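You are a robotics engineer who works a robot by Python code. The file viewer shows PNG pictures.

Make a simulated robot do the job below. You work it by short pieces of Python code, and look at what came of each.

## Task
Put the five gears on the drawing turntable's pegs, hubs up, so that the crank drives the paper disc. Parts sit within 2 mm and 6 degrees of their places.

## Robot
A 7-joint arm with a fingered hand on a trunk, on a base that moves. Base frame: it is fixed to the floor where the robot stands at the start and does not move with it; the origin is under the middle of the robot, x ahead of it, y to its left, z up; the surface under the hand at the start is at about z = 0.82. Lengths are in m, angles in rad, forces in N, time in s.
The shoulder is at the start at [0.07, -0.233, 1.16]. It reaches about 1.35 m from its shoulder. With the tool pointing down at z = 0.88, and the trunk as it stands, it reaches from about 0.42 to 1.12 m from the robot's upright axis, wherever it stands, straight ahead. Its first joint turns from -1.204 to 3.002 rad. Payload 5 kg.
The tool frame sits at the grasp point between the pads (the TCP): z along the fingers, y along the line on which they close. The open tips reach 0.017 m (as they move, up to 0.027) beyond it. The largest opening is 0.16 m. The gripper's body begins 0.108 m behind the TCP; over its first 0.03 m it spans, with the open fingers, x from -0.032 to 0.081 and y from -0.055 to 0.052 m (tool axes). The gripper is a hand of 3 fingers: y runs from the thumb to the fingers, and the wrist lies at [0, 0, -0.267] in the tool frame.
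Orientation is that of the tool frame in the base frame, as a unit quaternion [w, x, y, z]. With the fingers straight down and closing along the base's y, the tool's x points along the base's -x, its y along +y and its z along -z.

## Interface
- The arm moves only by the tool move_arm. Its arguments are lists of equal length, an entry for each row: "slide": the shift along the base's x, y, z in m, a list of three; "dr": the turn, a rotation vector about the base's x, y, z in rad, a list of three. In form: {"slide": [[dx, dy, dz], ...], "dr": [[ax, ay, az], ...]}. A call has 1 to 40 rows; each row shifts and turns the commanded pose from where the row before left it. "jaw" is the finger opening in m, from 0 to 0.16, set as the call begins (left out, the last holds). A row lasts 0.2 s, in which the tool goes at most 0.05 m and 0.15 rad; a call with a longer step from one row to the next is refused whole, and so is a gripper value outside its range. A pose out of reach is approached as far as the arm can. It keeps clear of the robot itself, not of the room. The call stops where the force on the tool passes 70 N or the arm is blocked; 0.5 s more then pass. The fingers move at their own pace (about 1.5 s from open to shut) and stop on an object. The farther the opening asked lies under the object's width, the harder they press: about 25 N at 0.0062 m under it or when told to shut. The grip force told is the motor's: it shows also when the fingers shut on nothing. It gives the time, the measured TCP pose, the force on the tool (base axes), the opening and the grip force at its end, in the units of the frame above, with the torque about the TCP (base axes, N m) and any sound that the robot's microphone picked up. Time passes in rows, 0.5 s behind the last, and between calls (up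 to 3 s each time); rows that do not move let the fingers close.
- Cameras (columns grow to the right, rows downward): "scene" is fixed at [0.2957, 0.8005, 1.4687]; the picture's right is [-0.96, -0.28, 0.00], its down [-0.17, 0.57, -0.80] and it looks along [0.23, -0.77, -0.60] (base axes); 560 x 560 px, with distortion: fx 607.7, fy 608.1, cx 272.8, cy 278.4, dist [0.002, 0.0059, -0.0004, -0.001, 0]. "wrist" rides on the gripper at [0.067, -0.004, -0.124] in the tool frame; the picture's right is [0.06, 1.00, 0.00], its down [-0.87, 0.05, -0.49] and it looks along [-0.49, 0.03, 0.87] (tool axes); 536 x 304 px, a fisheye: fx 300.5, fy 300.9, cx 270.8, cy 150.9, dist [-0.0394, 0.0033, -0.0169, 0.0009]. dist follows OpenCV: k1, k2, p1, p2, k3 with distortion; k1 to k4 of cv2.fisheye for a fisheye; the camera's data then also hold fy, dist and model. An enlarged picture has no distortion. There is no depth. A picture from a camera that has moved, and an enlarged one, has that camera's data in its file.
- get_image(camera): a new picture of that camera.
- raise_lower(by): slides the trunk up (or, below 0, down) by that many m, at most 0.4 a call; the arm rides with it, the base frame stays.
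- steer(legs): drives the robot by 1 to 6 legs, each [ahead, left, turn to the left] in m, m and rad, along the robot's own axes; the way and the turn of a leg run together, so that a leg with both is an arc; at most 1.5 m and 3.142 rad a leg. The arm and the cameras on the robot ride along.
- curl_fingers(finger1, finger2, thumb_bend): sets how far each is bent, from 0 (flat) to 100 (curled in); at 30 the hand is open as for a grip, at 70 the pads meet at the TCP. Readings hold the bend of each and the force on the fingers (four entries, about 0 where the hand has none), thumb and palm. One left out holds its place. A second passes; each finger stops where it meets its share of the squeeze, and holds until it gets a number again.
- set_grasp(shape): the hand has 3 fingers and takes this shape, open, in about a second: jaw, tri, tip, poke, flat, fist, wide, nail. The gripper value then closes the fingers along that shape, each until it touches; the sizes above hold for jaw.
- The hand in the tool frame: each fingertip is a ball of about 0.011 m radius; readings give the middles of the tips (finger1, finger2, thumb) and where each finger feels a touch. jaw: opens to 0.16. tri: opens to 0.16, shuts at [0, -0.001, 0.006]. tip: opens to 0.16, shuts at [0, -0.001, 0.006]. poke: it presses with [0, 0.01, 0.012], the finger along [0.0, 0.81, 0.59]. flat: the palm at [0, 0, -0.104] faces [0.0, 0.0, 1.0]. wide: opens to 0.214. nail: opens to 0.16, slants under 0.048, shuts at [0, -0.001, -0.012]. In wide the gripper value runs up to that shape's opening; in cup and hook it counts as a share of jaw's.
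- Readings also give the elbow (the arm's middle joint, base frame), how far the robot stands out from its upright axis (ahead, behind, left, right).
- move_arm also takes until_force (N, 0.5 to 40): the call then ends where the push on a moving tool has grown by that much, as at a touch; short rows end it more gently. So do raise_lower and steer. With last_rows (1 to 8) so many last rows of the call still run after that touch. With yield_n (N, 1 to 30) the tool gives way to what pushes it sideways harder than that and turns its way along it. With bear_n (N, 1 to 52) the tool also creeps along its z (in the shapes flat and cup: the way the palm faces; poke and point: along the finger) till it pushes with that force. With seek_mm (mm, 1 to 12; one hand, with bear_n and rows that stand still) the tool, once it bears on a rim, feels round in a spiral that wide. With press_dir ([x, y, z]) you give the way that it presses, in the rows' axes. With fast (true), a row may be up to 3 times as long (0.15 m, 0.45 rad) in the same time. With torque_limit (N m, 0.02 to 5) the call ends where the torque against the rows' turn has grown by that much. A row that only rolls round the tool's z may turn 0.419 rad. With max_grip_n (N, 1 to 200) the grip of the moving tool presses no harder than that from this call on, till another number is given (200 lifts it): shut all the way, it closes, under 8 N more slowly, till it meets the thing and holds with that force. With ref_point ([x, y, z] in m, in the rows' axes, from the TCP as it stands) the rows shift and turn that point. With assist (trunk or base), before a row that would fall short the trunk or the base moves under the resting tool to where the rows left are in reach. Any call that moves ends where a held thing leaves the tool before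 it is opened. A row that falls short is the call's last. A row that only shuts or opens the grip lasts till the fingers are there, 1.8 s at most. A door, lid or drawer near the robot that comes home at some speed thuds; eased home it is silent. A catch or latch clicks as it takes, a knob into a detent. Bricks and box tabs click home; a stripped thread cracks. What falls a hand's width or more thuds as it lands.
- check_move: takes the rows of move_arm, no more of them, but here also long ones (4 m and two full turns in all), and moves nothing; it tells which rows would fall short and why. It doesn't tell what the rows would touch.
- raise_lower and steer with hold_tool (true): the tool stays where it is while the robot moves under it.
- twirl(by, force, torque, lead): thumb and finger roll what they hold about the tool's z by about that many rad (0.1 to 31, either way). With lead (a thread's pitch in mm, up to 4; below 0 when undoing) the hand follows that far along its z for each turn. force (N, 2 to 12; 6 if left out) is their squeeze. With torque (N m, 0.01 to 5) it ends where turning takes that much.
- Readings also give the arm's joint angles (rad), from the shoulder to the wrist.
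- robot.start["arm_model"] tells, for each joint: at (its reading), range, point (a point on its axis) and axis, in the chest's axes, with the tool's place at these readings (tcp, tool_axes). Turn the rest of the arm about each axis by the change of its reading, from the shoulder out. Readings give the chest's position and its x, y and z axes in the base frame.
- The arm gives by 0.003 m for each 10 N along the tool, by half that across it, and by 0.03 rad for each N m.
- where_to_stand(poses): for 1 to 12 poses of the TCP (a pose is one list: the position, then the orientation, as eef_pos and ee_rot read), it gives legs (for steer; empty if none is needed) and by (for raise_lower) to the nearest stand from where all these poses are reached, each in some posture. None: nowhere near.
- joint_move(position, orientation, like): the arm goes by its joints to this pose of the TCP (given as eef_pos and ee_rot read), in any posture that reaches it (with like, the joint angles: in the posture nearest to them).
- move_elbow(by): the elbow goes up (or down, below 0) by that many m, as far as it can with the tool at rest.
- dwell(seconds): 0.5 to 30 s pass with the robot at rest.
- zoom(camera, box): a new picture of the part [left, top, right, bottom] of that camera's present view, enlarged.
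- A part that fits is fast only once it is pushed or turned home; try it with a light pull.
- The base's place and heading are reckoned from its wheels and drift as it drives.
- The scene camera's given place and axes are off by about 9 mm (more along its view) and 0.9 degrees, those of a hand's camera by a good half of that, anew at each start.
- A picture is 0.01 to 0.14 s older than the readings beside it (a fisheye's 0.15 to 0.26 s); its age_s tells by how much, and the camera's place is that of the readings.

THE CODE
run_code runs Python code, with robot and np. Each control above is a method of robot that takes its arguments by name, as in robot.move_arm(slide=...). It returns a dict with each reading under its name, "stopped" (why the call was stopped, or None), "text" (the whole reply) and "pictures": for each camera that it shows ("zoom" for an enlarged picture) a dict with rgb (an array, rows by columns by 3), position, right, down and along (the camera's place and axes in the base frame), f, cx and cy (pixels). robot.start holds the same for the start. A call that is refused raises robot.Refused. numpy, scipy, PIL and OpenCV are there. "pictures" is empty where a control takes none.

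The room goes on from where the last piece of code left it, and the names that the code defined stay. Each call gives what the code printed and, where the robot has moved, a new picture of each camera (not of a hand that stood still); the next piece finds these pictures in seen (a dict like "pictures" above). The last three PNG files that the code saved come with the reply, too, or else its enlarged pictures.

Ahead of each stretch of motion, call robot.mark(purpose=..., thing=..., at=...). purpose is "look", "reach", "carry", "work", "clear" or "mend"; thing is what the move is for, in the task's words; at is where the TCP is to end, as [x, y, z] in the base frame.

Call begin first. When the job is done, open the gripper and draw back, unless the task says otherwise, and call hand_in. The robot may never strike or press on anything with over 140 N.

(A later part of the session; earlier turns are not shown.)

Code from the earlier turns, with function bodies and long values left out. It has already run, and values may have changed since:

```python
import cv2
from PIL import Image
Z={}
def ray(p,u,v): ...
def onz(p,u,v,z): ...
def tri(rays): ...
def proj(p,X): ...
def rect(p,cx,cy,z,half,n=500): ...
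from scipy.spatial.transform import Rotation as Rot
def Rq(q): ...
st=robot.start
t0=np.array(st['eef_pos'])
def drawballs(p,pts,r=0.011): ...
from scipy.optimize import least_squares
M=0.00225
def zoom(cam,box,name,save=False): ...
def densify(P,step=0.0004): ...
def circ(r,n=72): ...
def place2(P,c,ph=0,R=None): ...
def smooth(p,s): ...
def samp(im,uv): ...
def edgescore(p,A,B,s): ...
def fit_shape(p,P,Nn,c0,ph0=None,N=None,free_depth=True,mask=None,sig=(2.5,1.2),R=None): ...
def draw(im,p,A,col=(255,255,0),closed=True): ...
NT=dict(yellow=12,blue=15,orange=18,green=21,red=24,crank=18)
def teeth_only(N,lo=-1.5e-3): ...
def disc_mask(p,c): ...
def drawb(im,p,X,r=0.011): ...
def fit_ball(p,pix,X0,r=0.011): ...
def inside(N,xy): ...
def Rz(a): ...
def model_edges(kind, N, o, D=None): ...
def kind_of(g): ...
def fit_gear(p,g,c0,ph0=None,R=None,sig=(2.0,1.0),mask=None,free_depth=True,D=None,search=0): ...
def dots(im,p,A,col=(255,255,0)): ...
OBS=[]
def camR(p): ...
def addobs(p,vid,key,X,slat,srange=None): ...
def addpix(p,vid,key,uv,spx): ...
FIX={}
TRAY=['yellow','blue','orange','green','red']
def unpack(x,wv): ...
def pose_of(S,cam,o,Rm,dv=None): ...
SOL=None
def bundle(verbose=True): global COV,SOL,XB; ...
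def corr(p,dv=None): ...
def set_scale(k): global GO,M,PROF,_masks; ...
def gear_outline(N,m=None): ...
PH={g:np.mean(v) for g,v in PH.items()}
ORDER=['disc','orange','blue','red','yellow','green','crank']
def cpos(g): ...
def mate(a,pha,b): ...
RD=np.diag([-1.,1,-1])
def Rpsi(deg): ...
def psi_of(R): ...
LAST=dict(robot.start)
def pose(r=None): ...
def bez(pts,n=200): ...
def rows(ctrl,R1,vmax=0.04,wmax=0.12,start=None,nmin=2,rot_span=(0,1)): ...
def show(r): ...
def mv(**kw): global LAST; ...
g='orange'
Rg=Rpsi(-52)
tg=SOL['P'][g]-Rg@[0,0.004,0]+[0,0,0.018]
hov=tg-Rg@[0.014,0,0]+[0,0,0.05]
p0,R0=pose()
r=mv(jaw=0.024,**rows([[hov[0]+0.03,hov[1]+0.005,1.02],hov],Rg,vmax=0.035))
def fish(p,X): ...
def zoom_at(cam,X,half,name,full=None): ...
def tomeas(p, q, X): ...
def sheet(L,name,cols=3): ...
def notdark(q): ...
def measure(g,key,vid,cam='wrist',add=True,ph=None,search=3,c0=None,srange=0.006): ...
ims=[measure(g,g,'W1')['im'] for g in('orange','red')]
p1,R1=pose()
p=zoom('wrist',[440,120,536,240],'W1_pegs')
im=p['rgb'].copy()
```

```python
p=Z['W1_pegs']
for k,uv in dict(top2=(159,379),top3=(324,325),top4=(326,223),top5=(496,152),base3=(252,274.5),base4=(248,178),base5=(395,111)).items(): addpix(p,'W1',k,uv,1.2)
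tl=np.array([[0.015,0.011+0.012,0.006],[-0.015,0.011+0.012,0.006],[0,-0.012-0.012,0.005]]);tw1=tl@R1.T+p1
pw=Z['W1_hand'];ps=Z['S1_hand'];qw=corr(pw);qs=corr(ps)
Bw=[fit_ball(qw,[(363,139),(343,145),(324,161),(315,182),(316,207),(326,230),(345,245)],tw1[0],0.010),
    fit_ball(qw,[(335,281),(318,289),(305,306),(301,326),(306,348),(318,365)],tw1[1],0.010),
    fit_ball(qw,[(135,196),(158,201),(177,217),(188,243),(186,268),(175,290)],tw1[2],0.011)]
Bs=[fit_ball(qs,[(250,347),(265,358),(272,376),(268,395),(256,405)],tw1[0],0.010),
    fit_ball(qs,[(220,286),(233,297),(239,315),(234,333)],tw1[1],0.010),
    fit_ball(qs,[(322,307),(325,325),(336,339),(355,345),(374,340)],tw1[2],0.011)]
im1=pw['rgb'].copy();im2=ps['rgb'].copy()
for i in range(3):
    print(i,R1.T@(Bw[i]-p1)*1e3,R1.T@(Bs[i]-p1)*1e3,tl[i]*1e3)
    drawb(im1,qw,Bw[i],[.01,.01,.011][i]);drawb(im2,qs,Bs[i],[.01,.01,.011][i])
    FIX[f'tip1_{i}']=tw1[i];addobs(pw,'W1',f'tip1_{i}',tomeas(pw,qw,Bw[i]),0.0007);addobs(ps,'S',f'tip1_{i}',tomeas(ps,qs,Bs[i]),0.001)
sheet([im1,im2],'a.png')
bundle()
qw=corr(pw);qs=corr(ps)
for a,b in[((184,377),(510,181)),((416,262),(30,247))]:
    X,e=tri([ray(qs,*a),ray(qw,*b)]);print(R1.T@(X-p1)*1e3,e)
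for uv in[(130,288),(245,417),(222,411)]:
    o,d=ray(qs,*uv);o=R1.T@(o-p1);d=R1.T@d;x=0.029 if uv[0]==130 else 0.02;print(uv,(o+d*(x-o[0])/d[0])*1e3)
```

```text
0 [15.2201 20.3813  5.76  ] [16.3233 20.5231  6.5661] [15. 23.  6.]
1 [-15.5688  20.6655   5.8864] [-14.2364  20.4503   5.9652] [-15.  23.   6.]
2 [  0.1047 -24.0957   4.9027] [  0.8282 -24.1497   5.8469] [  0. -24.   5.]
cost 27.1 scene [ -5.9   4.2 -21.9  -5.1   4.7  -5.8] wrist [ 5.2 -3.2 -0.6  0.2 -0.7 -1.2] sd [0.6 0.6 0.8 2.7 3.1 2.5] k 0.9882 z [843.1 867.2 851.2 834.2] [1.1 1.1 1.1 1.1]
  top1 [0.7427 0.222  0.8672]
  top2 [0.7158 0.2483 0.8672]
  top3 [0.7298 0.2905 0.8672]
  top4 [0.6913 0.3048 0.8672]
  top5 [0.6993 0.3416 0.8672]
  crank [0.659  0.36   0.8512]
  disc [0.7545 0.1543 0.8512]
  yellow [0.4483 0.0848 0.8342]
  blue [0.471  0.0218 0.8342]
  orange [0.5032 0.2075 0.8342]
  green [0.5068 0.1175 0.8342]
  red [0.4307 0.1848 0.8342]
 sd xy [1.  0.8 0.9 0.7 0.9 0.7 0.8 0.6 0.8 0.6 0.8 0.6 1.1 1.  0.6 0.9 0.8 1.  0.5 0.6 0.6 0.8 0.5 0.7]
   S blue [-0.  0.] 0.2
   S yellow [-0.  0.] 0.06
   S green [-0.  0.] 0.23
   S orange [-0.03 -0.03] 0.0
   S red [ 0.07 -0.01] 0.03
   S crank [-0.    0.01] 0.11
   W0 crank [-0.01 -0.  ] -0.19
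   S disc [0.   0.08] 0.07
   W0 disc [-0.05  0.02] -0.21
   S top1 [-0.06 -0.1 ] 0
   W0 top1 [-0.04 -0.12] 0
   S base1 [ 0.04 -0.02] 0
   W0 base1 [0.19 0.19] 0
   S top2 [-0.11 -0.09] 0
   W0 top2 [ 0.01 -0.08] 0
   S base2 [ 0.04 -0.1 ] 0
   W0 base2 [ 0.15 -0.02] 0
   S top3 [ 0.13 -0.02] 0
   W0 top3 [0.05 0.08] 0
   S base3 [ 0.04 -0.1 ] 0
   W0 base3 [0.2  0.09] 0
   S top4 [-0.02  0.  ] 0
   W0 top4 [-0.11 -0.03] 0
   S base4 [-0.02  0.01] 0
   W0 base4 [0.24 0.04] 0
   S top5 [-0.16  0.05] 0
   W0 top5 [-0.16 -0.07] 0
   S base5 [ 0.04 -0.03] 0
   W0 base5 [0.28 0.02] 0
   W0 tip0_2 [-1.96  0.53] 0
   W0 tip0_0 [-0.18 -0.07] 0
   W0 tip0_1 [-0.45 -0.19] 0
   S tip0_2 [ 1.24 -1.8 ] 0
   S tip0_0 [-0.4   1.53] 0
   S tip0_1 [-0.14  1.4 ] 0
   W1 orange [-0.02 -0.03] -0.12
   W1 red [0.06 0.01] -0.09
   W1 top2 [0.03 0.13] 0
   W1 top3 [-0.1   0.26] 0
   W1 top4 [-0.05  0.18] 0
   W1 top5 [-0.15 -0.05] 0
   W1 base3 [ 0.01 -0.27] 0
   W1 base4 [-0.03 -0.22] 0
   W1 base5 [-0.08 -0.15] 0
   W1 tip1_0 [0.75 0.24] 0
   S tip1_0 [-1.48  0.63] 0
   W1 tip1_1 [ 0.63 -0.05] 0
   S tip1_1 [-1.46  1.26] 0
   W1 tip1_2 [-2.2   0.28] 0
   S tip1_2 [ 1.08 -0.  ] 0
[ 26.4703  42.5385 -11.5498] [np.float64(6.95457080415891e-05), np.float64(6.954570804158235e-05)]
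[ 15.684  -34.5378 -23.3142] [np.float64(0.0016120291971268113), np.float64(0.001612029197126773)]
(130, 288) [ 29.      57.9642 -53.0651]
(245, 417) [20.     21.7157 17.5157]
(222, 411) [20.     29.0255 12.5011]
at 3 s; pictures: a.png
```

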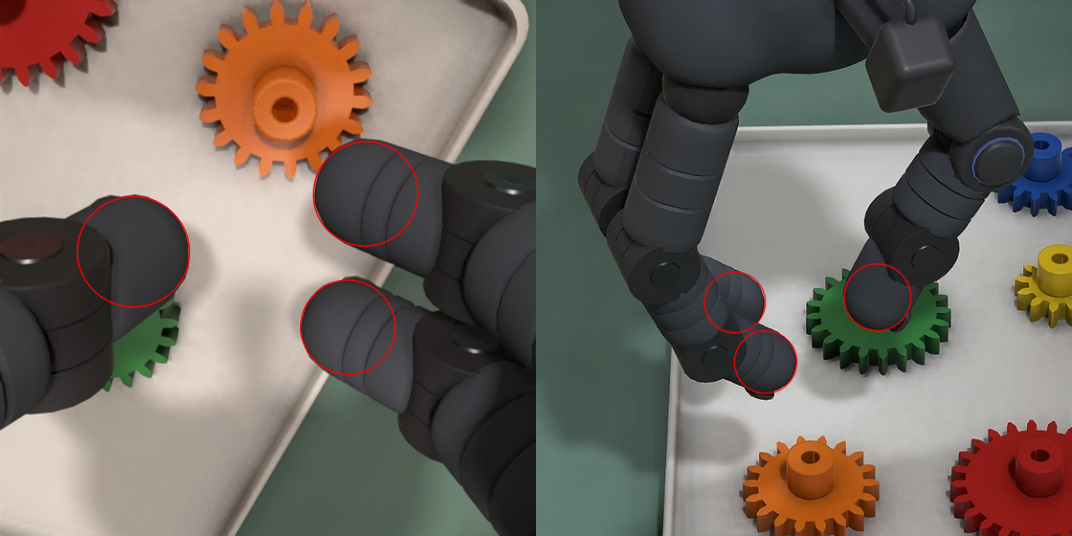

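```python
for i,x in enumerate((0.015,-0.015)):
    FIX[f'tip1_{i}']=R1@[x,0.0208,0.0062]+p1;FIX[f'tip0_{i}']=R0@[x,0.0888,0.0068]+t0
R0=Rq(st['ee_rot'])
for ob in OBS:
    if ob['key'].startswith('tip'): ob['sl']=(0.001 if ob['vid']!='S' else 0.0015)/ob['L']
bundle(False)
def hand_spheres(op):
    S=[]
    def seg(a,b,r,n=10): S.extend([(*(np.array(a)+(np.array(b)-np.array(a))*t),r) for t in np.linspace(0,1,n)])
    for x in(15,-15):
        seg((x,10+op,11.5),(x,33+op,27.5),10.5);seg((x-5,33+op,27.5),(x+5,33+op,27.5),12.5,3);seg((x,33+op,27.5),(x,51+op,68),11.5)
    seg((0,-19-op,12.5),(0,-31-op,40),11);seg((-5,-31-op,40),(5,-31-op,40),13,3);seg((0,-31-op,40),(0,-55-op,75),12)
    return np.array(S)
def clearance(g,psi,placed,op=0):
    S=hand_spheres(op);a=np.radians(psi);c=cpos(g)[:2]*1e3
    xy=c+S[:,:2]@Rz(a)[:2,:2].T;obs=[]
    for h in ORDER[1:-1]:
        if h!=g:
            obs.append((cpos(h)[:2]*1e3,3,16.2,h+'peg'))
            if h in placed: obs.append((cpos(h)[:2]*1e3,8.1,12,h+'hub'))
    obs+=[(cpos('disc')[:2]*1e3,44.7,4.7,'disc'),(cpos('crank')[:2]*1e3+[-5,10],8,32,'handle')]
    out=[]
    for cc,r,h,n in obs:
        dr=np.maximum(np.linalg.norm(xy-cc,axis=1)-r,0);dz=np.maximum(S[:,2]-h,0);out.append(((np.hypot(dr,dz)-S[:,3]).min(),n))
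    return min(out)
for k,g in enumerate(ORDER[1:-1]):
    for placed in(ORDER[1:k+1],ORDER[k+2:-1]):
        print(g,placed);print('   ',' '.join(f"{psi}:{min(clearance(g,psi,placed,op)[0] for op in(0,4)):.1f}" for psi in range(-80,200,10)))
```

```text
cost 17.2 scene [ -5.1   2.3 -21.8  -7.4   5.   -6. ] wrist [ 3.6 -2.9  0.8  2.8 -0.7 -0.5] sd [0.7 0.7 0.8 2.9 3.1 2.7] k 0.9897 z [841.5 865.7 849.6 832.9] [1.3 1.2 1.3 1.2]
  top1 [0.7426 0.2204 0.8657]
  top2 [0.7156 0.2466 0.8657]
  top3 [0.7297 0.2889 0.8657]
  top4 [0.6912 0.3033 0.8657]
  top5 [0.6992 0.3401 0.8657]
  crank [0.6589 0.3585 0.8496]
  disc [0.7543 0.1527 0.8496]
  yellow [0.4473 0.0834 0.8329]
  blue [0.47   0.0204 0.8329]
  orange [0.5024 0.206  0.8329]
  green [0.506  0.1161 0.8329]
  red [0.4297 0.1834 0.8329]
 sd xy [1.1 0.8 1.  0.7 1.  0.7 0.9 0.7 0.9 0.7 0.9 0.6 1.3 1.1 0.7 1.  0.8 1.2 0.5 0.6 0.6 0.9 0.5 0.8]
orange []
    -80:1.5 -70:3.6 -60:6.1 -50:6.6 -40:3.2 -30:0.5 -20:-1.5 -10:-2.7 0:-3.1 10:-4.1 20:-4.6 30:-2.6 40:-1.5 50:-0.4 60:-2.0 70:-4.4 80:-4.3 90:-1.6 100:1.5 110:-0.1 120:-1.6 130:-2.5 140:-2.9 150:-2.8 160:-2.2 170:-1.0 180:0.3 190:2.0
orange ['blue', 'red', 'yellow', 'green']
    -80:1.5 -70:3.6 -60:6.1 -50:6.6 -40:3.2 -30:0.5 -20:-1.5 -10:-2.7 0:-4.0 10:-4.7 20:-4.6 30:-2.6 40:-1.5 50:-0.4 60:-2.0 70:-4.4 80:-4.7 90:-4.1 100:-2.2 110:-0.1 120:-1.6 130:-2.5 140:-2.9 150:-2.8 160:-2.2 170:-1.0 180:0.3 190:2.0
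blue ['orange']
    -80:-2.2 -70:0.3 -60:0.6 -50:-1.2 -40:-1.1 -30:-0.6 -20:1.6 -10:-0.2 0:-1.0 10:-1.2 20:-0.2 30:-2.7 40:-4.5 50:-4.6 60:-3.0 70:-0.1 80:3.6 90:7.4 100:11.4 110:13.8 120:10.7 130:7.7 140:5.0 150:2.8 160:0.7 170:-1.9 180:-4.0 190:-4.7
blue ['red', 'yellow', 'green']
    -80:2.0 -70:3.1 -60:0.6 -50:-1.2 -40:-1.1 -30:-0.6 -20:1.6 -10:-0.2 0:-1.0 10:-1.2 20:-0.2 30:0.9 40:-1.4 50:-1.5 60:0.5 70:3.9 80:8.0 90:12.4 100:16.5 110:16.1 120:12.1 130:8.3 140:5.0 150:2.7 160:1.6 170:2.2 180:-1.1 190:-4.1
red ['orange', 'blue']
    -80:9.1 -70:13.3 -60:12.1 -50:8.3 -40:5.0 -30:2.7 -20:1.6 -10:2.2 0:4.1 10:6.9 20:2.5 30:-0.7 40:-2.5 50:-1.8 60:-1.1 70:1.1 80:-1.1 90:-1.9 100:-2.5 110:-0.6 120:0.6 130:-1.2 140:-1.1 150:-0.6 160:1.6 170:-0.2 180:-1.0 190:-1.2
red ['yellow', 'green']
    -80:4.9 -70:8.7 -60:12.7 -50:12.5 -40:8.6 -30:5.8 -20:4.6 -10:5.2 0:4.9 10:2.3 20:-0.4 30:-2.1 40:-2.5 50:-1.8 60:-1.1 70:1.1 80:-1.1 90:-1.9 100:-2.5 110:-2.0 120:-0.2 130:-1.2 140:-1.1 150:-0.6 160:1.6 170:-0.2 180:-1.0 190:-1.2
yellow ['orange', 'blue', 'red']
    -80:-2.5 -70:-2.0 -60:-0.3 -50:-3.5 -40:-4.7 -30:-3.1 -20:-1.0 -10:0.1 0:-1.2 10:-4.0 20:-4.5 30:-2.2 40:1.4 50:1.3 60:-0.9 70:-1.7 80:-0.8 90:1.6 100:4.9 110:8.7 120:12.7 130:9.6 140:5.3 150:1.6 160:-1.0 170:-1.6 180:0.0 190:2.3
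yellow ['green']
    -80:-2.5 -70:-1.3 -60:-3.6 -50:-4.6 -40:-4.7 -30:-3.1 -20:-1.0 -10:0.1 0:-1.4 10:-4.0 20:-4.6 30:-4.2 40:-2.6 50:-0.1 60:2.3 70:1.3 80:2.5 90:5.3 100:9.1 110:12.8 120:8.9 130:5.0 140:1.2 150:-2.1 160:-4.1 170:-4.6 180:-3.4 190:-0.7
green ['orange', 'blue', 'red', 'yellow']
    -80:11.5 -70:12.8 -60:8.9 -50:5.0 -40:1.2 -30:-2.1 -20:-4.1 -10:-4.6 0:-3.4 10:-0.7 20:-6.6 30:-9.1 40:-7.5 50:-4.3 60:-2.2 70:-5.6 80:-7.9 90:-8.7 100:-4.4 110:-1.3 120:-3.6 130:-4.6 140:-4.7 150:-3.1 160:-1.0 170:0.1 180:-1.4 190:-4.0
green []
    -80:11.5 -70:17.3 -60:13.9 -50:9.6 -40:5.3 -30:1.6 -20:-1.0 -10:-1.6 0:0.0 10:-0.7 20:-6.6 30:-9.1 40:-7.5 50:-4.3 60:-2.2 70:-5.6 80:-7.9 90:-8.7 100:-4.4 110:1.7 120:-0.3 130:-3.5 140:-4.7 150:-3.1 160:-1.0 170:0.1 180:-1.2 190:-4.0
at 3 s; pictures: none, as the robot has not moved
```

```python
g='orange';Rg=Rpsi(-45)
tg=SOL['P'][g]-Rg@[0,0.003,0]+[0,0,0.0245]
r=mv(**rows([tg+[0,0,0.025],tg+[0,0,0.015],tg],Rg,vmax=0.015));print(tg,pose()[0]-tg)
```

```text
t 4.5 stopped None pos [0.5009 0.2075 0.8572] psi -45.18 tilt [-0.04 -0.11] F [-0.5, -0.3, -0.2] T [0.02, 0.01, 0.0] w 0.0248 grip 0.0
   tips [[0.015, 0.0221, 0.0058], [-0.0153, 0.0225, 0.0072], [-0.0002, -0.0242, 0.0051]] ff [0.0, 0.0, 0.0, 0.1, 0.0, 0.0] q [1.981, -0.028, -1.826, 2.033, -1.154, 0.248, 2.85]
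[0.5003 0.2039 0.8574] [ 0.0006  0.0036 -0.0002]
at 5 s; pictures: scene, wrist
```

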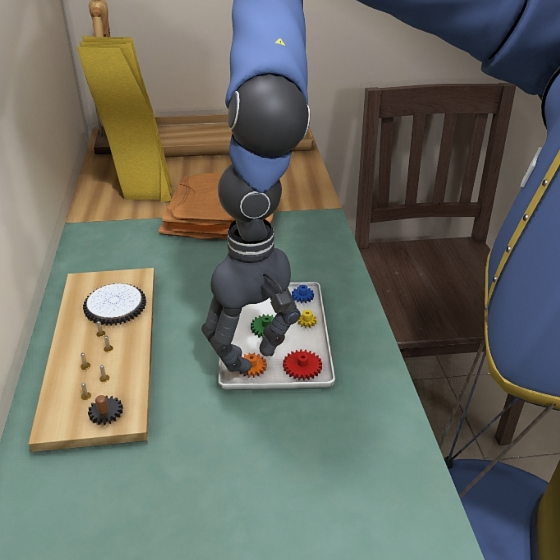

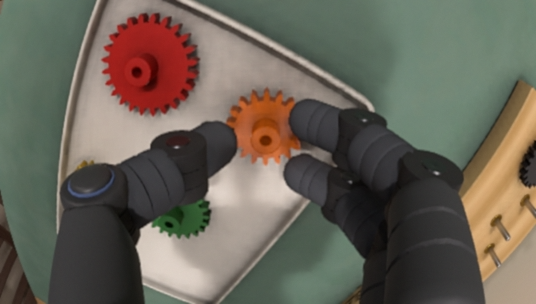

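```python
CMD=np.array([0.6456,0.251,1.0884])*0+tg+(hov-p1)
ims=[];
for g in('orange','red'):
    r=measure(g,g,'W2');ims.append(r['im'])
    p2,R2=pose();print('in tool',R2.T@(r['c']-p2)*1e3)
p=zoom('wrist',[440,160,536,280],'W2_pegs');ims.append(p['rgb'])
for i in range(3,6):
    for k in('top','base'):
        uv=proj(corr(p),SOL['P'][f'{k}{i}']);print(k,i,uv)
sheet(ims,'a.png')
zoom('scene',[205,305,300,400],'S2_hand',True);print(LAST['text'])
```

```text
orange W2 [0.5039 0.205  0.829 ] d mm [ 1.43 -0.95 -3.95] ph 17.25 sc 5.61 867
in tool [-3.8057  0.4155 28.2475]
red W2 [0.4301 0.1821 0.829 ] d mm [ 0.43 -1.22 -3.94] ph 4.08 sc 6.41 1465
in tool [ 31.9104 -68.0097  28.3349]
top 3 [271.4308 363.8142]
base 3 [206.6382 297.952 ]
top 4 [291.1994 284.2714]
base 4 [217.9875 220.7189]
top 5 [448.3206 239.7423]
base 5 [353.5177 178.154 ]
time: 4.5
eef_pos: [0.5009, 0.2075, 0.8572]
ee_rot: [0.0, 0.384, 0.923, -0.001]
wrist_force: [-0.5, -0.3, -0.2]
wrist_torque: [0.02, 0.01, 0.0]
width: 0.0248
gripper_force: 0.0
shape: jaw
bend: [64.0, 64.0, 64.0]
finger forces: [0.0, 0.0, 0.0, 0.1, 0.0, 0.0]
fingertips: [[0.015, 0.0221, 0.0058], [-0.0153, 0.0225, 0.0072], [-0.0002, -0.0242, 0.0051]]
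joint angles: [1.981, -0.028, -1.826, 2.033, -1.154, 0.248, 2.85]
elbow: [0.5873, -0.1789, 1.3758]
joints allow a turn about the tool's z of: [0.175, -5.585]
trunk travel left (down, up): [-0.55, 0.39]
robot x, y, heading: [-0.0026, 0.0035, -0.003]
stands out: [0.688, 0.28, 0.28, 0.305]
chest position: [0.0055, -0.0007, 1.1597]
chest axes: [[1.0, 0.0, -0.0044], [0.0001, 1.0, 0.0009], [0.0044, -0.0009, 1.0]]
at 5 s; pictures: a.png, S2_hand.png
```

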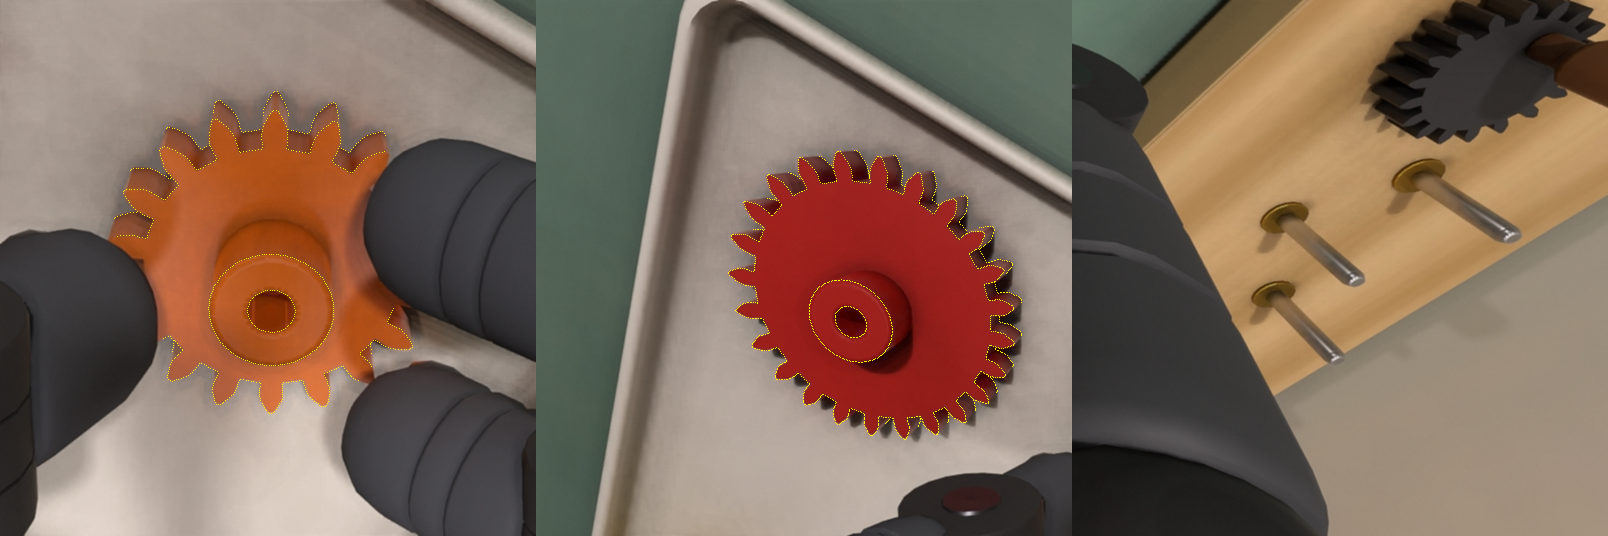

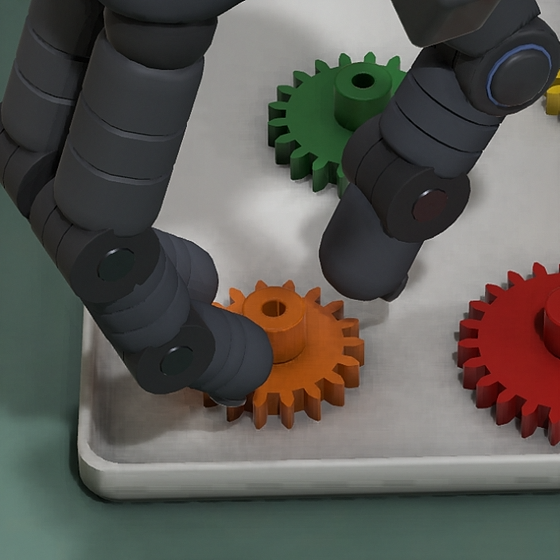

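```python
p=Z['W2_pegs']
for k,uv in dict(top3=(263,358),top4=(284,280),top5=(440,235),base3=(201,294),base4=(212,217),base5=(346,175)).items(): addpix(p,'W2',k,uv,1.5)
ps=Z['S2_hand'];qs=corr(ps)
tl=np.array([[0.015,0.0208,0.0062],[-0.015,0.0208,0.0062],[0,-0.0242,0.0051]]);tw2=tl@R2.T+p2
Bs=[fit_ball(qs,[(240,315),(260,327),(271,346),(272,366),(264,384)],tw2[0],0.010),
    fit_ball(qs,[(185,238),(205,250),(216,270),(217,290),(211,304)],tw2[1],0.010),
    fit_ball(qs,[(321,245),(320,266),(330,287),(350,298),(373,300)],tw2[2],0.011)]
for i in range(3):
    print(R2.T@(Bs[i]-p2)*1e3);FIX[f'tip2_{i}']=tw2[i];addobs(ps,'S',f'tip2_{i}',tomeas(ps,qs,Bs[i]),0.0012)
bundle()
print(R2.T@(SOL['P']['orange']-p2)*1e3,{k:v.round(1) for k,v in SOL['dv'].items()})
```

```text
[14.6117 19.7222  5.3522]
[-15.7057  19.7322   5.0208]
[ -0.4839 -24.5391   4.4868]
cost 24.7 scene [ -3.7   2.7 -24.7  -7.4   3.5  -4.8] wrist [ 3.3 -3.5  0.4 -0.8 -0.4 -0.5] sd [0.6 0.6 0.8 2.6 3.  2.5] k 0.9945 z [840.2 864.5 848.3 831. ] [1.1 1.  1.1 1. ]
  top1 [0.7441 0.2201 0.8645]
  top2 [0.7171 0.2465 0.8645]
  top3 [0.7312 0.2889 0.8645]
  top4 [0.6924 0.3033 0.8645]
  top5 [0.7005 0.3404 0.8645]
  crank [0.6599 0.3588 0.8483]
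  disc [0.756  0.152  0.8483]
  yellow [0.4475 0.0823 0.831 ]
  blue [0.4703 0.019  0.831 ]
  orange [0.5029 0.2054 0.831 ]
  green [0.5065 0.1151 0.831 ]
  red [0.4298 0.1827 0.831 ]
 sd xy [1.  0.8 0.9 0.7 0.9 0.7 0.8 0.6 0.8 0.7 0.8 0.6 1.1 1.  0.6 0.9 0.8 1.  0.4 0.6 0.6 0.8 0.4 0.7]
   S blue [-0.  0.] 0.2
   S yellow [-0.  0.] 0.09
   S green [0. 0.] 0.27
   S orange [-0.03 -0.02] 0.09
   S red [0.07 0.  ] 0.09
   S crank [-0.02  0.02] 0.24
   W0 crank [-0.02 -0.02] -0.27
   S disc [-0.01  0.06] 0.14
   W0 disc [-0.04  0.01] -0.31
   S top1 [-0.08 -0.09] 0
   W0 top1 [-0.03 -0.1 ] 0
   S base1 [ 0.08 -0.03] 0
   W0 base1 [0.19 0.17] 0
   S top2 [-0.14 -0.08] 0
   W0 top2 [ 0.   -0.07] 0
   S base2 [ 0.06 -0.12] 0
   W0 base2 [ 0.14 -0.05] 0
   S top3 [0.13 0.  ] 0
   W0 top3 [0.04 0.12] 0
   S base3 [ 0.08 -0.11] 0
   W0 base3 [0.18 0.09] 0
   S top4 [-0.04  0.02] 0
   W0 top4 [-0.1  -0.03] 0
   S base4 [0. 0.] 0
   W0 base4 [0.23 0.  ] 0
   S top5 [-0.17  0.1 ] 0
   W0 top5 [-0.14 -0.05] 0
   S base5 [ 0.08 -0.02] 0
   W0 base5 [0.29 0.01] 0
   W0 tip0_2 [-1.11  0.74] 0
   W0 tip0_0 [-0.28 -0.38] 0
   W0 tip0_1 [-0.56 -0.45] 0
   S tip0_2 [ 0.35 -1.57] 0
   S tip0_0 [0.12 1.2 ] 0
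   S tip0_1 [0.56 1.12] 0
   W1 orange [-0.03 -0.01] 0.06
   W1 red [0.12 0.03] 0.05
   W1 top2 [0.02 0.01] 0
   W1 top3 [-0.16  0.21] 0
   W1 top4 [-0.11  0.21] 0
   W1 top5 [-0.21  0.01] 0
   W1 base3 [-0.05 -0.36] 0
   W1 base4 [-0.09 -0.24] 0
   W1 base5 [-0.15 -0.13] 0
   W1 tip1_0 [ 0.41 -0.03] 0
   S tip1_0 [-0.43 -0.44] 0
   W1 tip1_1 [ 0.27 -0.03] 0
   S tip1_1 [-0.37  0.24] 0
   W1 tip1_2 [-0.91  0.39] 0
   S tip1_2 [-0.06 -0.69] 0
   W2 orange [ 0.01 -0.01] -0.29
   W2 red [-0.06 -0.01] -0.4
   W2 top3 [0.31 0.12] 0
   W2 top4 [0.08 0.03] 0
   W2 top5 [-0.08  0.32] 0
   W2 base3 [ 0.16 -0.  ] 0
   W2 base4 [0.15 0.16] 0
   W2 base5 [0.12 0.1 ] 0
   S tip2_0 [-0.55  0.37] 0
   S tip2_1 [-0.33  0.87] 0
   S tip2_2 [0.06 0.07] 0
[-2.8717  0.0058 26.1663] {'W0': array([-0.2, -0.1,  0.1, -0. ,  0.4,  0.7]), 'W1': array([ 0.6, -0.1, -0.9, -0.9,  0.2, -0.9]), 'W2': array([-0.3,  0. ,  0.5,  0.4, -0.5,  0.2])}
at 5 s; pictures: none, as the robot has not moved
```

```python
d=R2@[-0.0029,-0.0025,0];d[2]=0
sl=[(d*0.5+[0,0,-0.001]).tolist(),(d*0.5+[0,0,-0.002]).tolist(),[0,0,-0.002]]+[[0,0,-0.001]]*3+[[0,0,-0.0005]]*2
r=mv(slide=sl,dr=[[0,0,0]]*len(sl),jaw=0.016,until_force=2.0)
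print(r['text']);print(pose()[0]-p2,np.sum(sl,0))
r=measure('orange','orange','W3');p3,R3=pose();print('in tool',R3.T@(r['c']-p3)*1e3)
sheet([r['im'],zoom('scene',[205,305,300,400],'S3_hand')['rgb']],'a.png')
```

```text
t 6.8 stopped stopped in row 8: the force on the tool changed by as much as was asked; the commanded pose now lies on the row's line, as far along as the tool got pos [0.4997 0.2043 0.8506] psi -45.18 tilt [0. 0.] F [-0.1, 0.2, 2.0] T [-0.04, -0.04, -0.02] w 0.0153 grip 0.0
   tips [[0.0152, 0.0179, 0.0062], [-0.0148, 0.0179, 0.0057], [0.0007, -0.0202, 0.0046]] ff [0.7, 1.0, 0.0, 0.0, 0.0, 0.0] q [1.972, -0.024, -1.833, 2.04, -1.152, 0.234, 2.852]
time: 6.8
eef_pos: [0.4997, 0.2043, 0.8506]
ee_rot: [0.0, 0.384, 0.923, 0.0]
wrist_force: [-0.1, 0.2, 2.0]
wrist_torque: [-0.04, -0.04, -0.02]
width: 0.0153
gripper_force: 0.0
shape: jaw
bend: [66.0, 66.0, 66.0]
finger forces: [0.7, 1.0, 0.0, 0.0, 0.0, 0.0]
fingertips: [[0.0152, 0.0179, 0.0062], [-0.0148, 0.0179, 0.0057], [0.0007, -0.0202, 0.0046]]
touch: [[0.0127, 0.0165, 0.0195], [-0.0112, 0.0159, 0.0188], -]
joint angles: [1.972, -0.024, -1.833, 2.04, -1.152, 0.234, 2.852]
elbow: [0.5881, -0.1837, 1.3699]
joints allow a turn about the tool's z of: [0.175, -5.76]
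trunk travel left (down, up): [-0.551, 0.389]
robot x, y, heading: [-0.0026, 0.0035, -0.003]
stands out: [0.69, 0.28, 0.28, 0.306]
chest position: [0.0052, -0.0008, 1.1597]
chest axes: [[1.0, 0.0, -0.0042], [0.0, 1.0, 0.001], [0.0042, -0.001, 1.0]]
stopped in row 8: the force on the tool changed by as much as was asked; the commanded pose now lies on the row's line, as far along as the tool got
[-0.0012 -0.0032 -0.0066] [ 0.0003 -0.0038 -0.009 ]
orange W3 [0.5026 0.2058 0.8299] d mm [-0.36  0.41 -1.12] ph 17.12 sc 5.4 688
in tool [-0.9286  3.0972 20.6832]
at 7 s; pictures: scene, wrist, a.png
```

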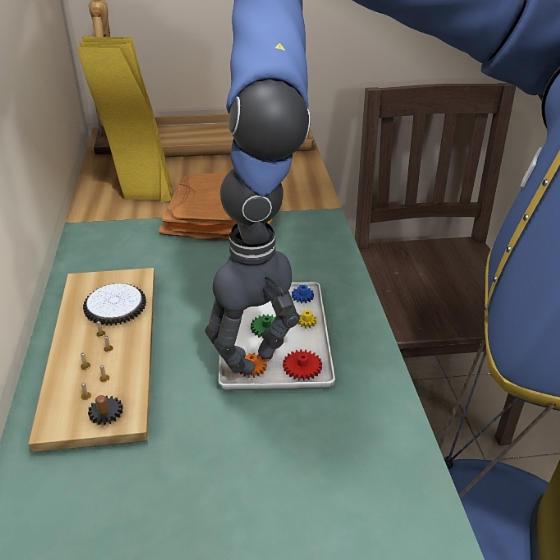

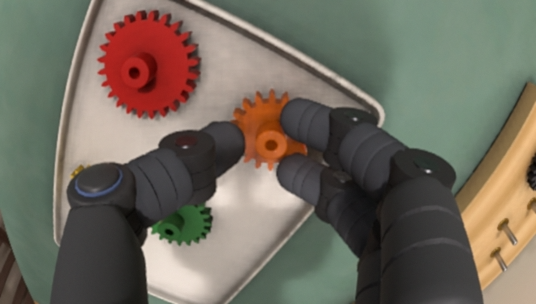

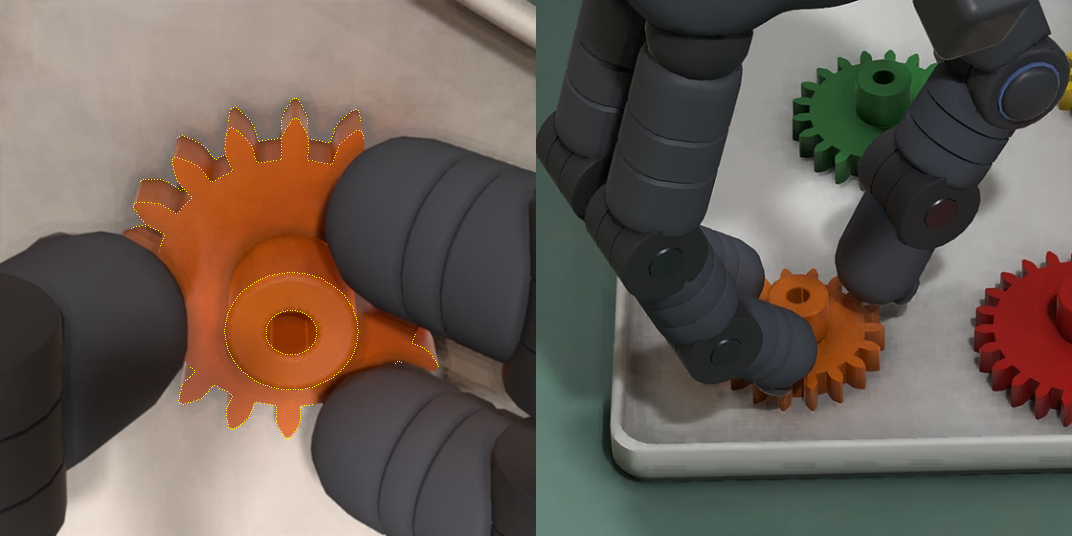

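```python
ax=R3[:,0]*np.radians(-2.0)
r=mv(slide=[[0,0,0.0003],[0,0,0.0001]],dr=[ax.tolist()]*2,ref_point=(R3@[0,0.016,0.019]).tolist())
print(r.get('touch'))
if max(r['finger forces'])<4:
    r=mv(slide=[[0,0,0]],dr=[[0,0,0]],jaw=0.0,max_grip_n=15);print(r['text'])
```

```text
t 7.5 stopped None pos [0.5    0.2024 0.8492] psi -45.18 tilt [2.83 2.92] F [-0.4, -0.6, 0.2] T [-0.01, 0.04, 0.02] w 0.0156 grip 0.0
   tips [[0.0153, 0.0189, 0.0071], [-0.0146, 0.0188, 0.0073], [0.0007, -0.0202, 0.0046]] ff [0.2, 0.1, 0.1, 0.0, 0.0, 0.0] q [1.969, -0.002, -1.829, 2.089, -1.134, 0.154, 2.88]
None
t 9.0 stopped None pos [0.5    0.2029 0.8488] psi -45.18 tilt [2.53 2.79] F [-0.1, 0.3, -0.2] T [-0.03, -0.03, 0.01] w 0.0037 grip 13.7
   tips [[0.0154, 0.0056, 0.0029], [-0.0148, 0.0066, 0.0024], [-0.0002, -0.0064, 0.0005]] ff [0.1, 0.0, 0.1, 0.0, 0.0, 0.0] q [1.969, -0.003, -1.829, 2.087, -1.134, 0.155, 2.878]
time: 9.0
eef_pos: [0.5, 0.2029, 0.8488]
ee_rot: [0.011, 0.384, 0.923, 0.031]
wrist_force: [-0.1, 0.3, -0.2]
mean force: [-0.06, -0.04, 1.79]
wrist_torque: [-0.03, -0.03, 0.01]
width: 0.0037
gripper_force: 13.7
shape: jaw
bend: [72.0, 72.0, 71.0]
finger forces: [0.1, 0.0, 0.1, 0.0, 0.0, 0.0]
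fingertips: [[0.0154, 0.0056, 0.0029], [-0.0148, 0.0066, 0.0024], [-0.0002, -0.0064, 0.0005]]
joint angles: [1.969, -0.003, -1.829, 2.087, -1.134, 0.155, 2.878]
elbow: [0.5896, -0.1942, 1.3692]
joints allow a turn about the tool's z of: [0.175, -5.934]
trunk travel left (down, up): [-0.551, 0.389]
robot x, y, heading: [-0.0026, 0.0035, -0.003]
stands out: [0.692, 0.28, 0.28, 0.308]
chest position: [0.0053, -0.0008, 1.1596]
chest axes: [[1.0, 0.0, -0.0042], [0.0, 1.0, 0.001], [0.0042, -0.001, 1.0]]
at 9 s; pictures: scene, wrist
```

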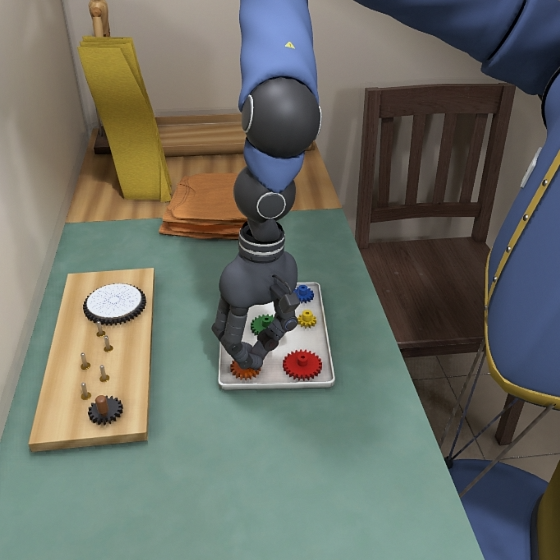

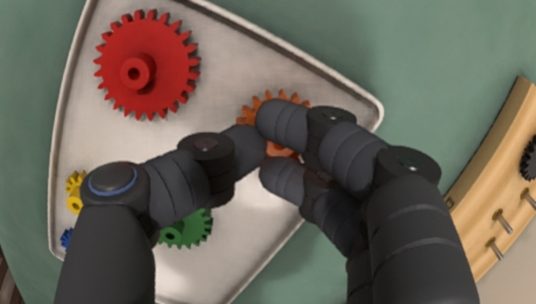

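```python
sheet([zoom('wrist',[205,70,345,210],'W4_hand')['rgb'],zoom('scene',[205,305,300,400],'S4_hand')['rgb']],'a.png')
```

```text
at 9 s; pictures: a.png
```

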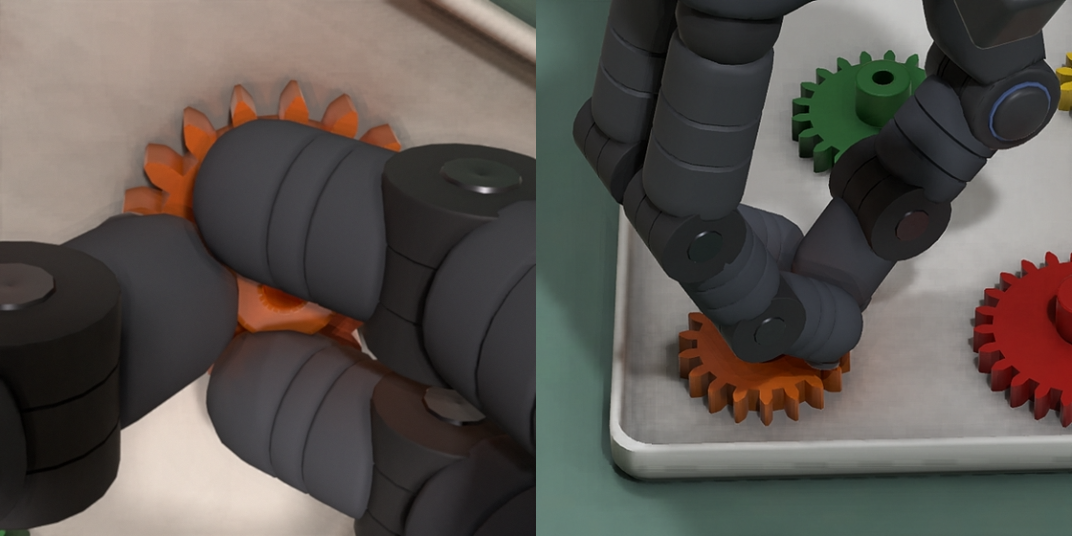

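```python
robot.mark(purpose='mend',thing='orange gear',at=[0.506,0.209,0.885])
p4,R4=pose()
r=mv(**rows([p4+[0,0,0.02],[0.506,0.209,0.885]],Rpsi(-45),vmax=0.015))
r=robot.set_grasp(shape='nail');LAST=r;show(r)
r=mv(slide=[[0,0,0]],dr=[[0,0,0]],jaw=0.028);print(r['text'])
sheet([zoom('wrist',[170,50,370,250],'W5_hand')['rgb'],zoom('scene',[190,270,320,400],'S5_hand')['rgb']],'a.png')
```

```text
t 9.7 stopped stopped in row 1: the held thing left the tool; the commanded pose is now the measured one pos [0.4999 0.2026 0.8488] psi -45.18 tilt [2.68 2.85] F [-0.5, -0.8, -0.5] T [0.02, 0.02, 0.01] w 0.0 grip 14.7
   tips [[0.0148, 0.0053, 0.0052], [-0.0155, 0.0044, 0.005], [0.0001, -0.0073, 0.0034]] ff [0.1, 0.0, 0.0, 0.0, 0.1, 0.0] q [1.967, -0.002, -1.827, 2.089, -1.134, 0.154, 2.878]
t 10.6 stopped None pos [0.4997 0.2024 0.8495] psi -45.18 tilt [2.53 2.79] F [1.2, -0.1, 0.4] T [0.02, 0.03, -0.02] w 0.1593 grip 0.2
   tips [[0.0151, 0.0854, 0.008], [-0.0152, 0.0787, 0.0095], [-0.0002, -0.0845, 0.0087]] ff [0.0, 0.2, 0.1, 0.1, 0.5, 0.0] q [1.969, -0.003, -1.827, 2.086, -1.136, 0.157, 2.876]
t 13.4 stopped None pos [0.4992 0.2004 0.8491] psi -45.18 tilt [2.53 2.79] F [0.1, -0.2, 0.0] T [0.04, 0.01, -0.02] w 0.0296 grip 0.0
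   tips [[0.0147, 0.0249, -0.0117], [-0.0144, 0.0251, -0.0124], [0.0005, -0.0267, -0.0129]] ff [0.0, 0.0, 0.1, 0.0, 0.0, 0.1] q [1.967, -0.002, -1.827, 2.089, -1.134, 0.154, 2.878]
time: 13.4
eef_pos: [0.4992, 0.2004, 0.8491]
ee_rot: [0.011, 0.384, 0.923, 0.031]
wrist_force: [0.1, -0.2, 0.0]
mean force: [0.01, 0.07, 0.04]
wrist_torque: [0.04, 0.01, -0.02]
width: 0.0296
gripper_force: 0.0
shape: nail
bend: [68.0, 68.0, 53.0]
finger forces: [0.0, 0.0, 0.1, 0.0, 0.0, 0.1]
fingertips: [[0.0147, 0.0249, -0.0117], [-0.0144, 0.0251, -0.0124], [0.0005, -0.0267, -0.0129]]
joint angles: [1.967, -0.002, -1.827, 2.089, -1.134, 0.154, 2.878]
elbow: [0.5923, -0.1962, 1.3667]
joints allow a turn about the tool's z of: [0.175, -5.934]
trunk travel left (down, up): [-0.551, 0.389]
robot x, y, heading: [-0.0026, 0.0035, -0.003]
stands out: [0.692, 0.28, 0.281, 0.308]
chest position: [0.0053, -0.0008, 1.1597]
chest axes: [[1.0, 0.0, -0.0042], [0.0, 1.0, 0.001], [0.0042, -0.001, 1.0]]
at 13 s; pictures: scene, wrist, a.png
```

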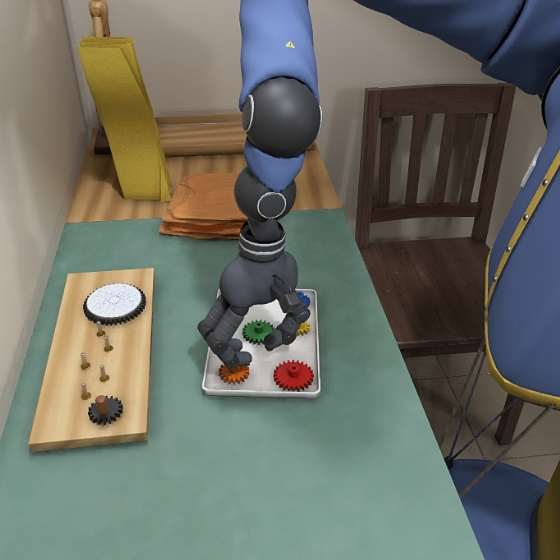

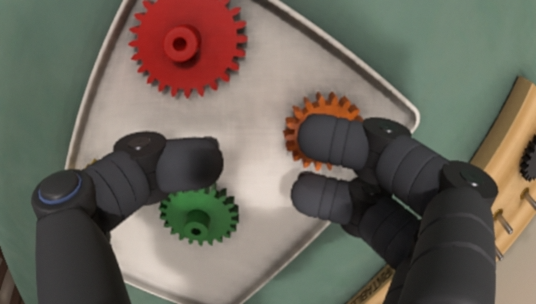

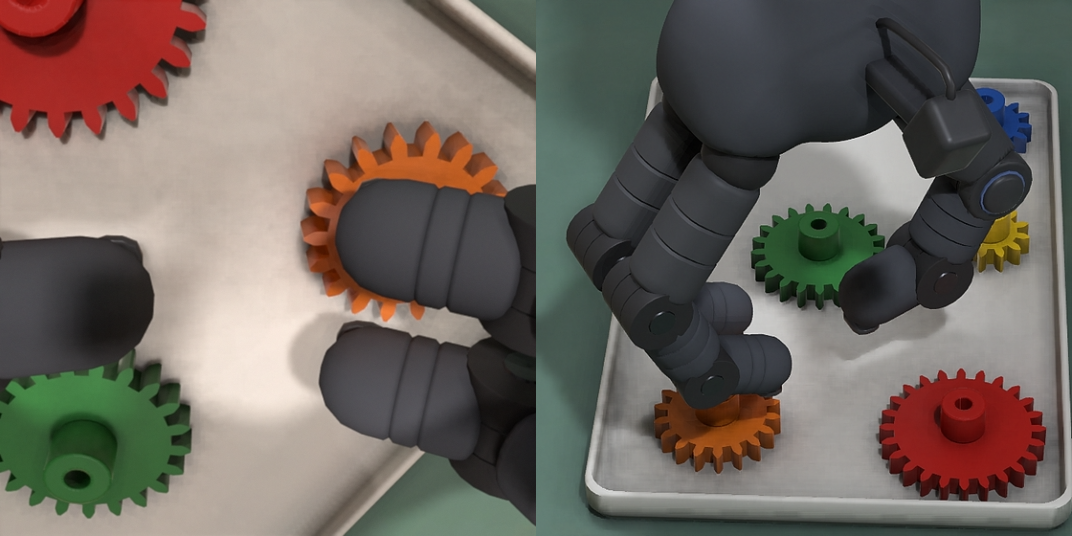

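```python
p5,R5=pose()
OLD={g:SOL['P'][g].copy() for g in TRAY}
for g in TRAY: FIX['old_'+g]=None
# freeze the old tray sightings under their own unknowns is not needed: keep the calibration, and follow the gears singly
for g in TRAY: del FIX['old_'+g]
set_scale(SOL['k']);bundle(False)
CUR={}
ims=[]
for g,cam,uv in[('red','wrist',(185,40)),('green','wrist',(198,214)),('red','scene',(293.5,375)),('green','scene',(257,331)),('orange','scene',(233.5,372))]:
    f=dict(seen[cam]);f['cam']=cam;fc=corr(f)
    c0=least_squares(lambda x:fish(fc,np.r_[x,0.831])-uv,[0.5,0.15]).x
    r=measure(g,g,'T5'+cam,cam=cam,add=False,c0=np.r_[c0,0.831],search=3,ph=None) if False else None
    p=zoom_at(cam,np.r_[c0,0.831],NT[g]*M/2+0.014,'tmp');q=corr(p)
    r=fit_gear(q,g,np.r_[c0,0.831],None,mask=notdark(q),search=3,sig=(3,1.5,1));im=p['rgb'].copy();dots(im,q,r['pts']);ims.append(im)
    o=q['position'];c=o+(r['c']-o)*(0.831-o[2])/(r['c'][2]-o[2])
    print(g,cam,r['c'],c,'moved',((c-OLD[g])*1e3).round(1),np.degrees(r['ph']).round(2),round(r['sc'],2));CUR[g,cam]=(c,r['ph'])
sheet(ims,'a.png')
zoom('scene',[190,285,310,405],'S5_hand',True);zoom('wrist',[100,80,436,260],'W5_hand',True);
```

```text
cost 27.2 scene [ -3.6   2.6 -25.4  -7.5   3.6  -4.9] wrist [ 3.2 -3.1  0.3  0.  -0.3 -0.5] sd [0.6 0.6 0.8 2.5 3.  2.4] k 1.001 z [840.  864.3 848.1 830.8] [1.  1.  1.1 0.9]
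  top1 [0.7443 0.2201 0.8643]
  top2 [0.7172 0.2465 0.8643]
  top3 [0.7313 0.289  0.8643]
  top4 [0.6925 0.3034 0.8643]
  top5 [0.7006 0.3405 0.8643]
  crank [0.66   0.3589 0.8481]
  disc [0.7561 0.152  0.8481]
  yellow [0.4474 0.0822 0.8308]
  blue [0.4702 0.0189 0.8308]
  orange [0.5028 0.2054 0.8308]
  green [0.5064 0.115  0.8308]
  red [0.4296 0.1827 0.8308]
 sd xy [0.9 0.8 0.9 0.7 0.9 0.7 0.8 0.6 0.8 0.6 0.8 0.6 1.1 1.  0.6 0.9 0.8 1.  0.4 0.6 0.6 0.7 0.4 0.7]
red wrist [0.4377 0.209  0.8313] [0.4376 0.2089 0.831 ] moved [ 7.9 26.1 -0. ] 0.6 6.34
green wrist [0.5153 0.1318 0.8313] [0.5154 0.1316 0.831 ] moved [ 8.9 16.5 -0. ] 4.87 6.07
red scene [0.4371 0.2077 0.8299] [0.4369 0.2087 0.831 ] moved [ 7.1 26.  -0. ] 0.84 6.9
green scene [0.5147 0.1319 0.8309] [0.5146 0.132  0.831 ] moved [ 8.1 17.  -0. ] 5.14 6.53
orange scene [0.5234 0.2263 0.8311] [0.5235 0.2261 0.831 ] moved [20.5 20.7 -0. ] 9.73 6.76
at 13 s; pictures: a.png, S5_hand.png, W5_hand.png
```

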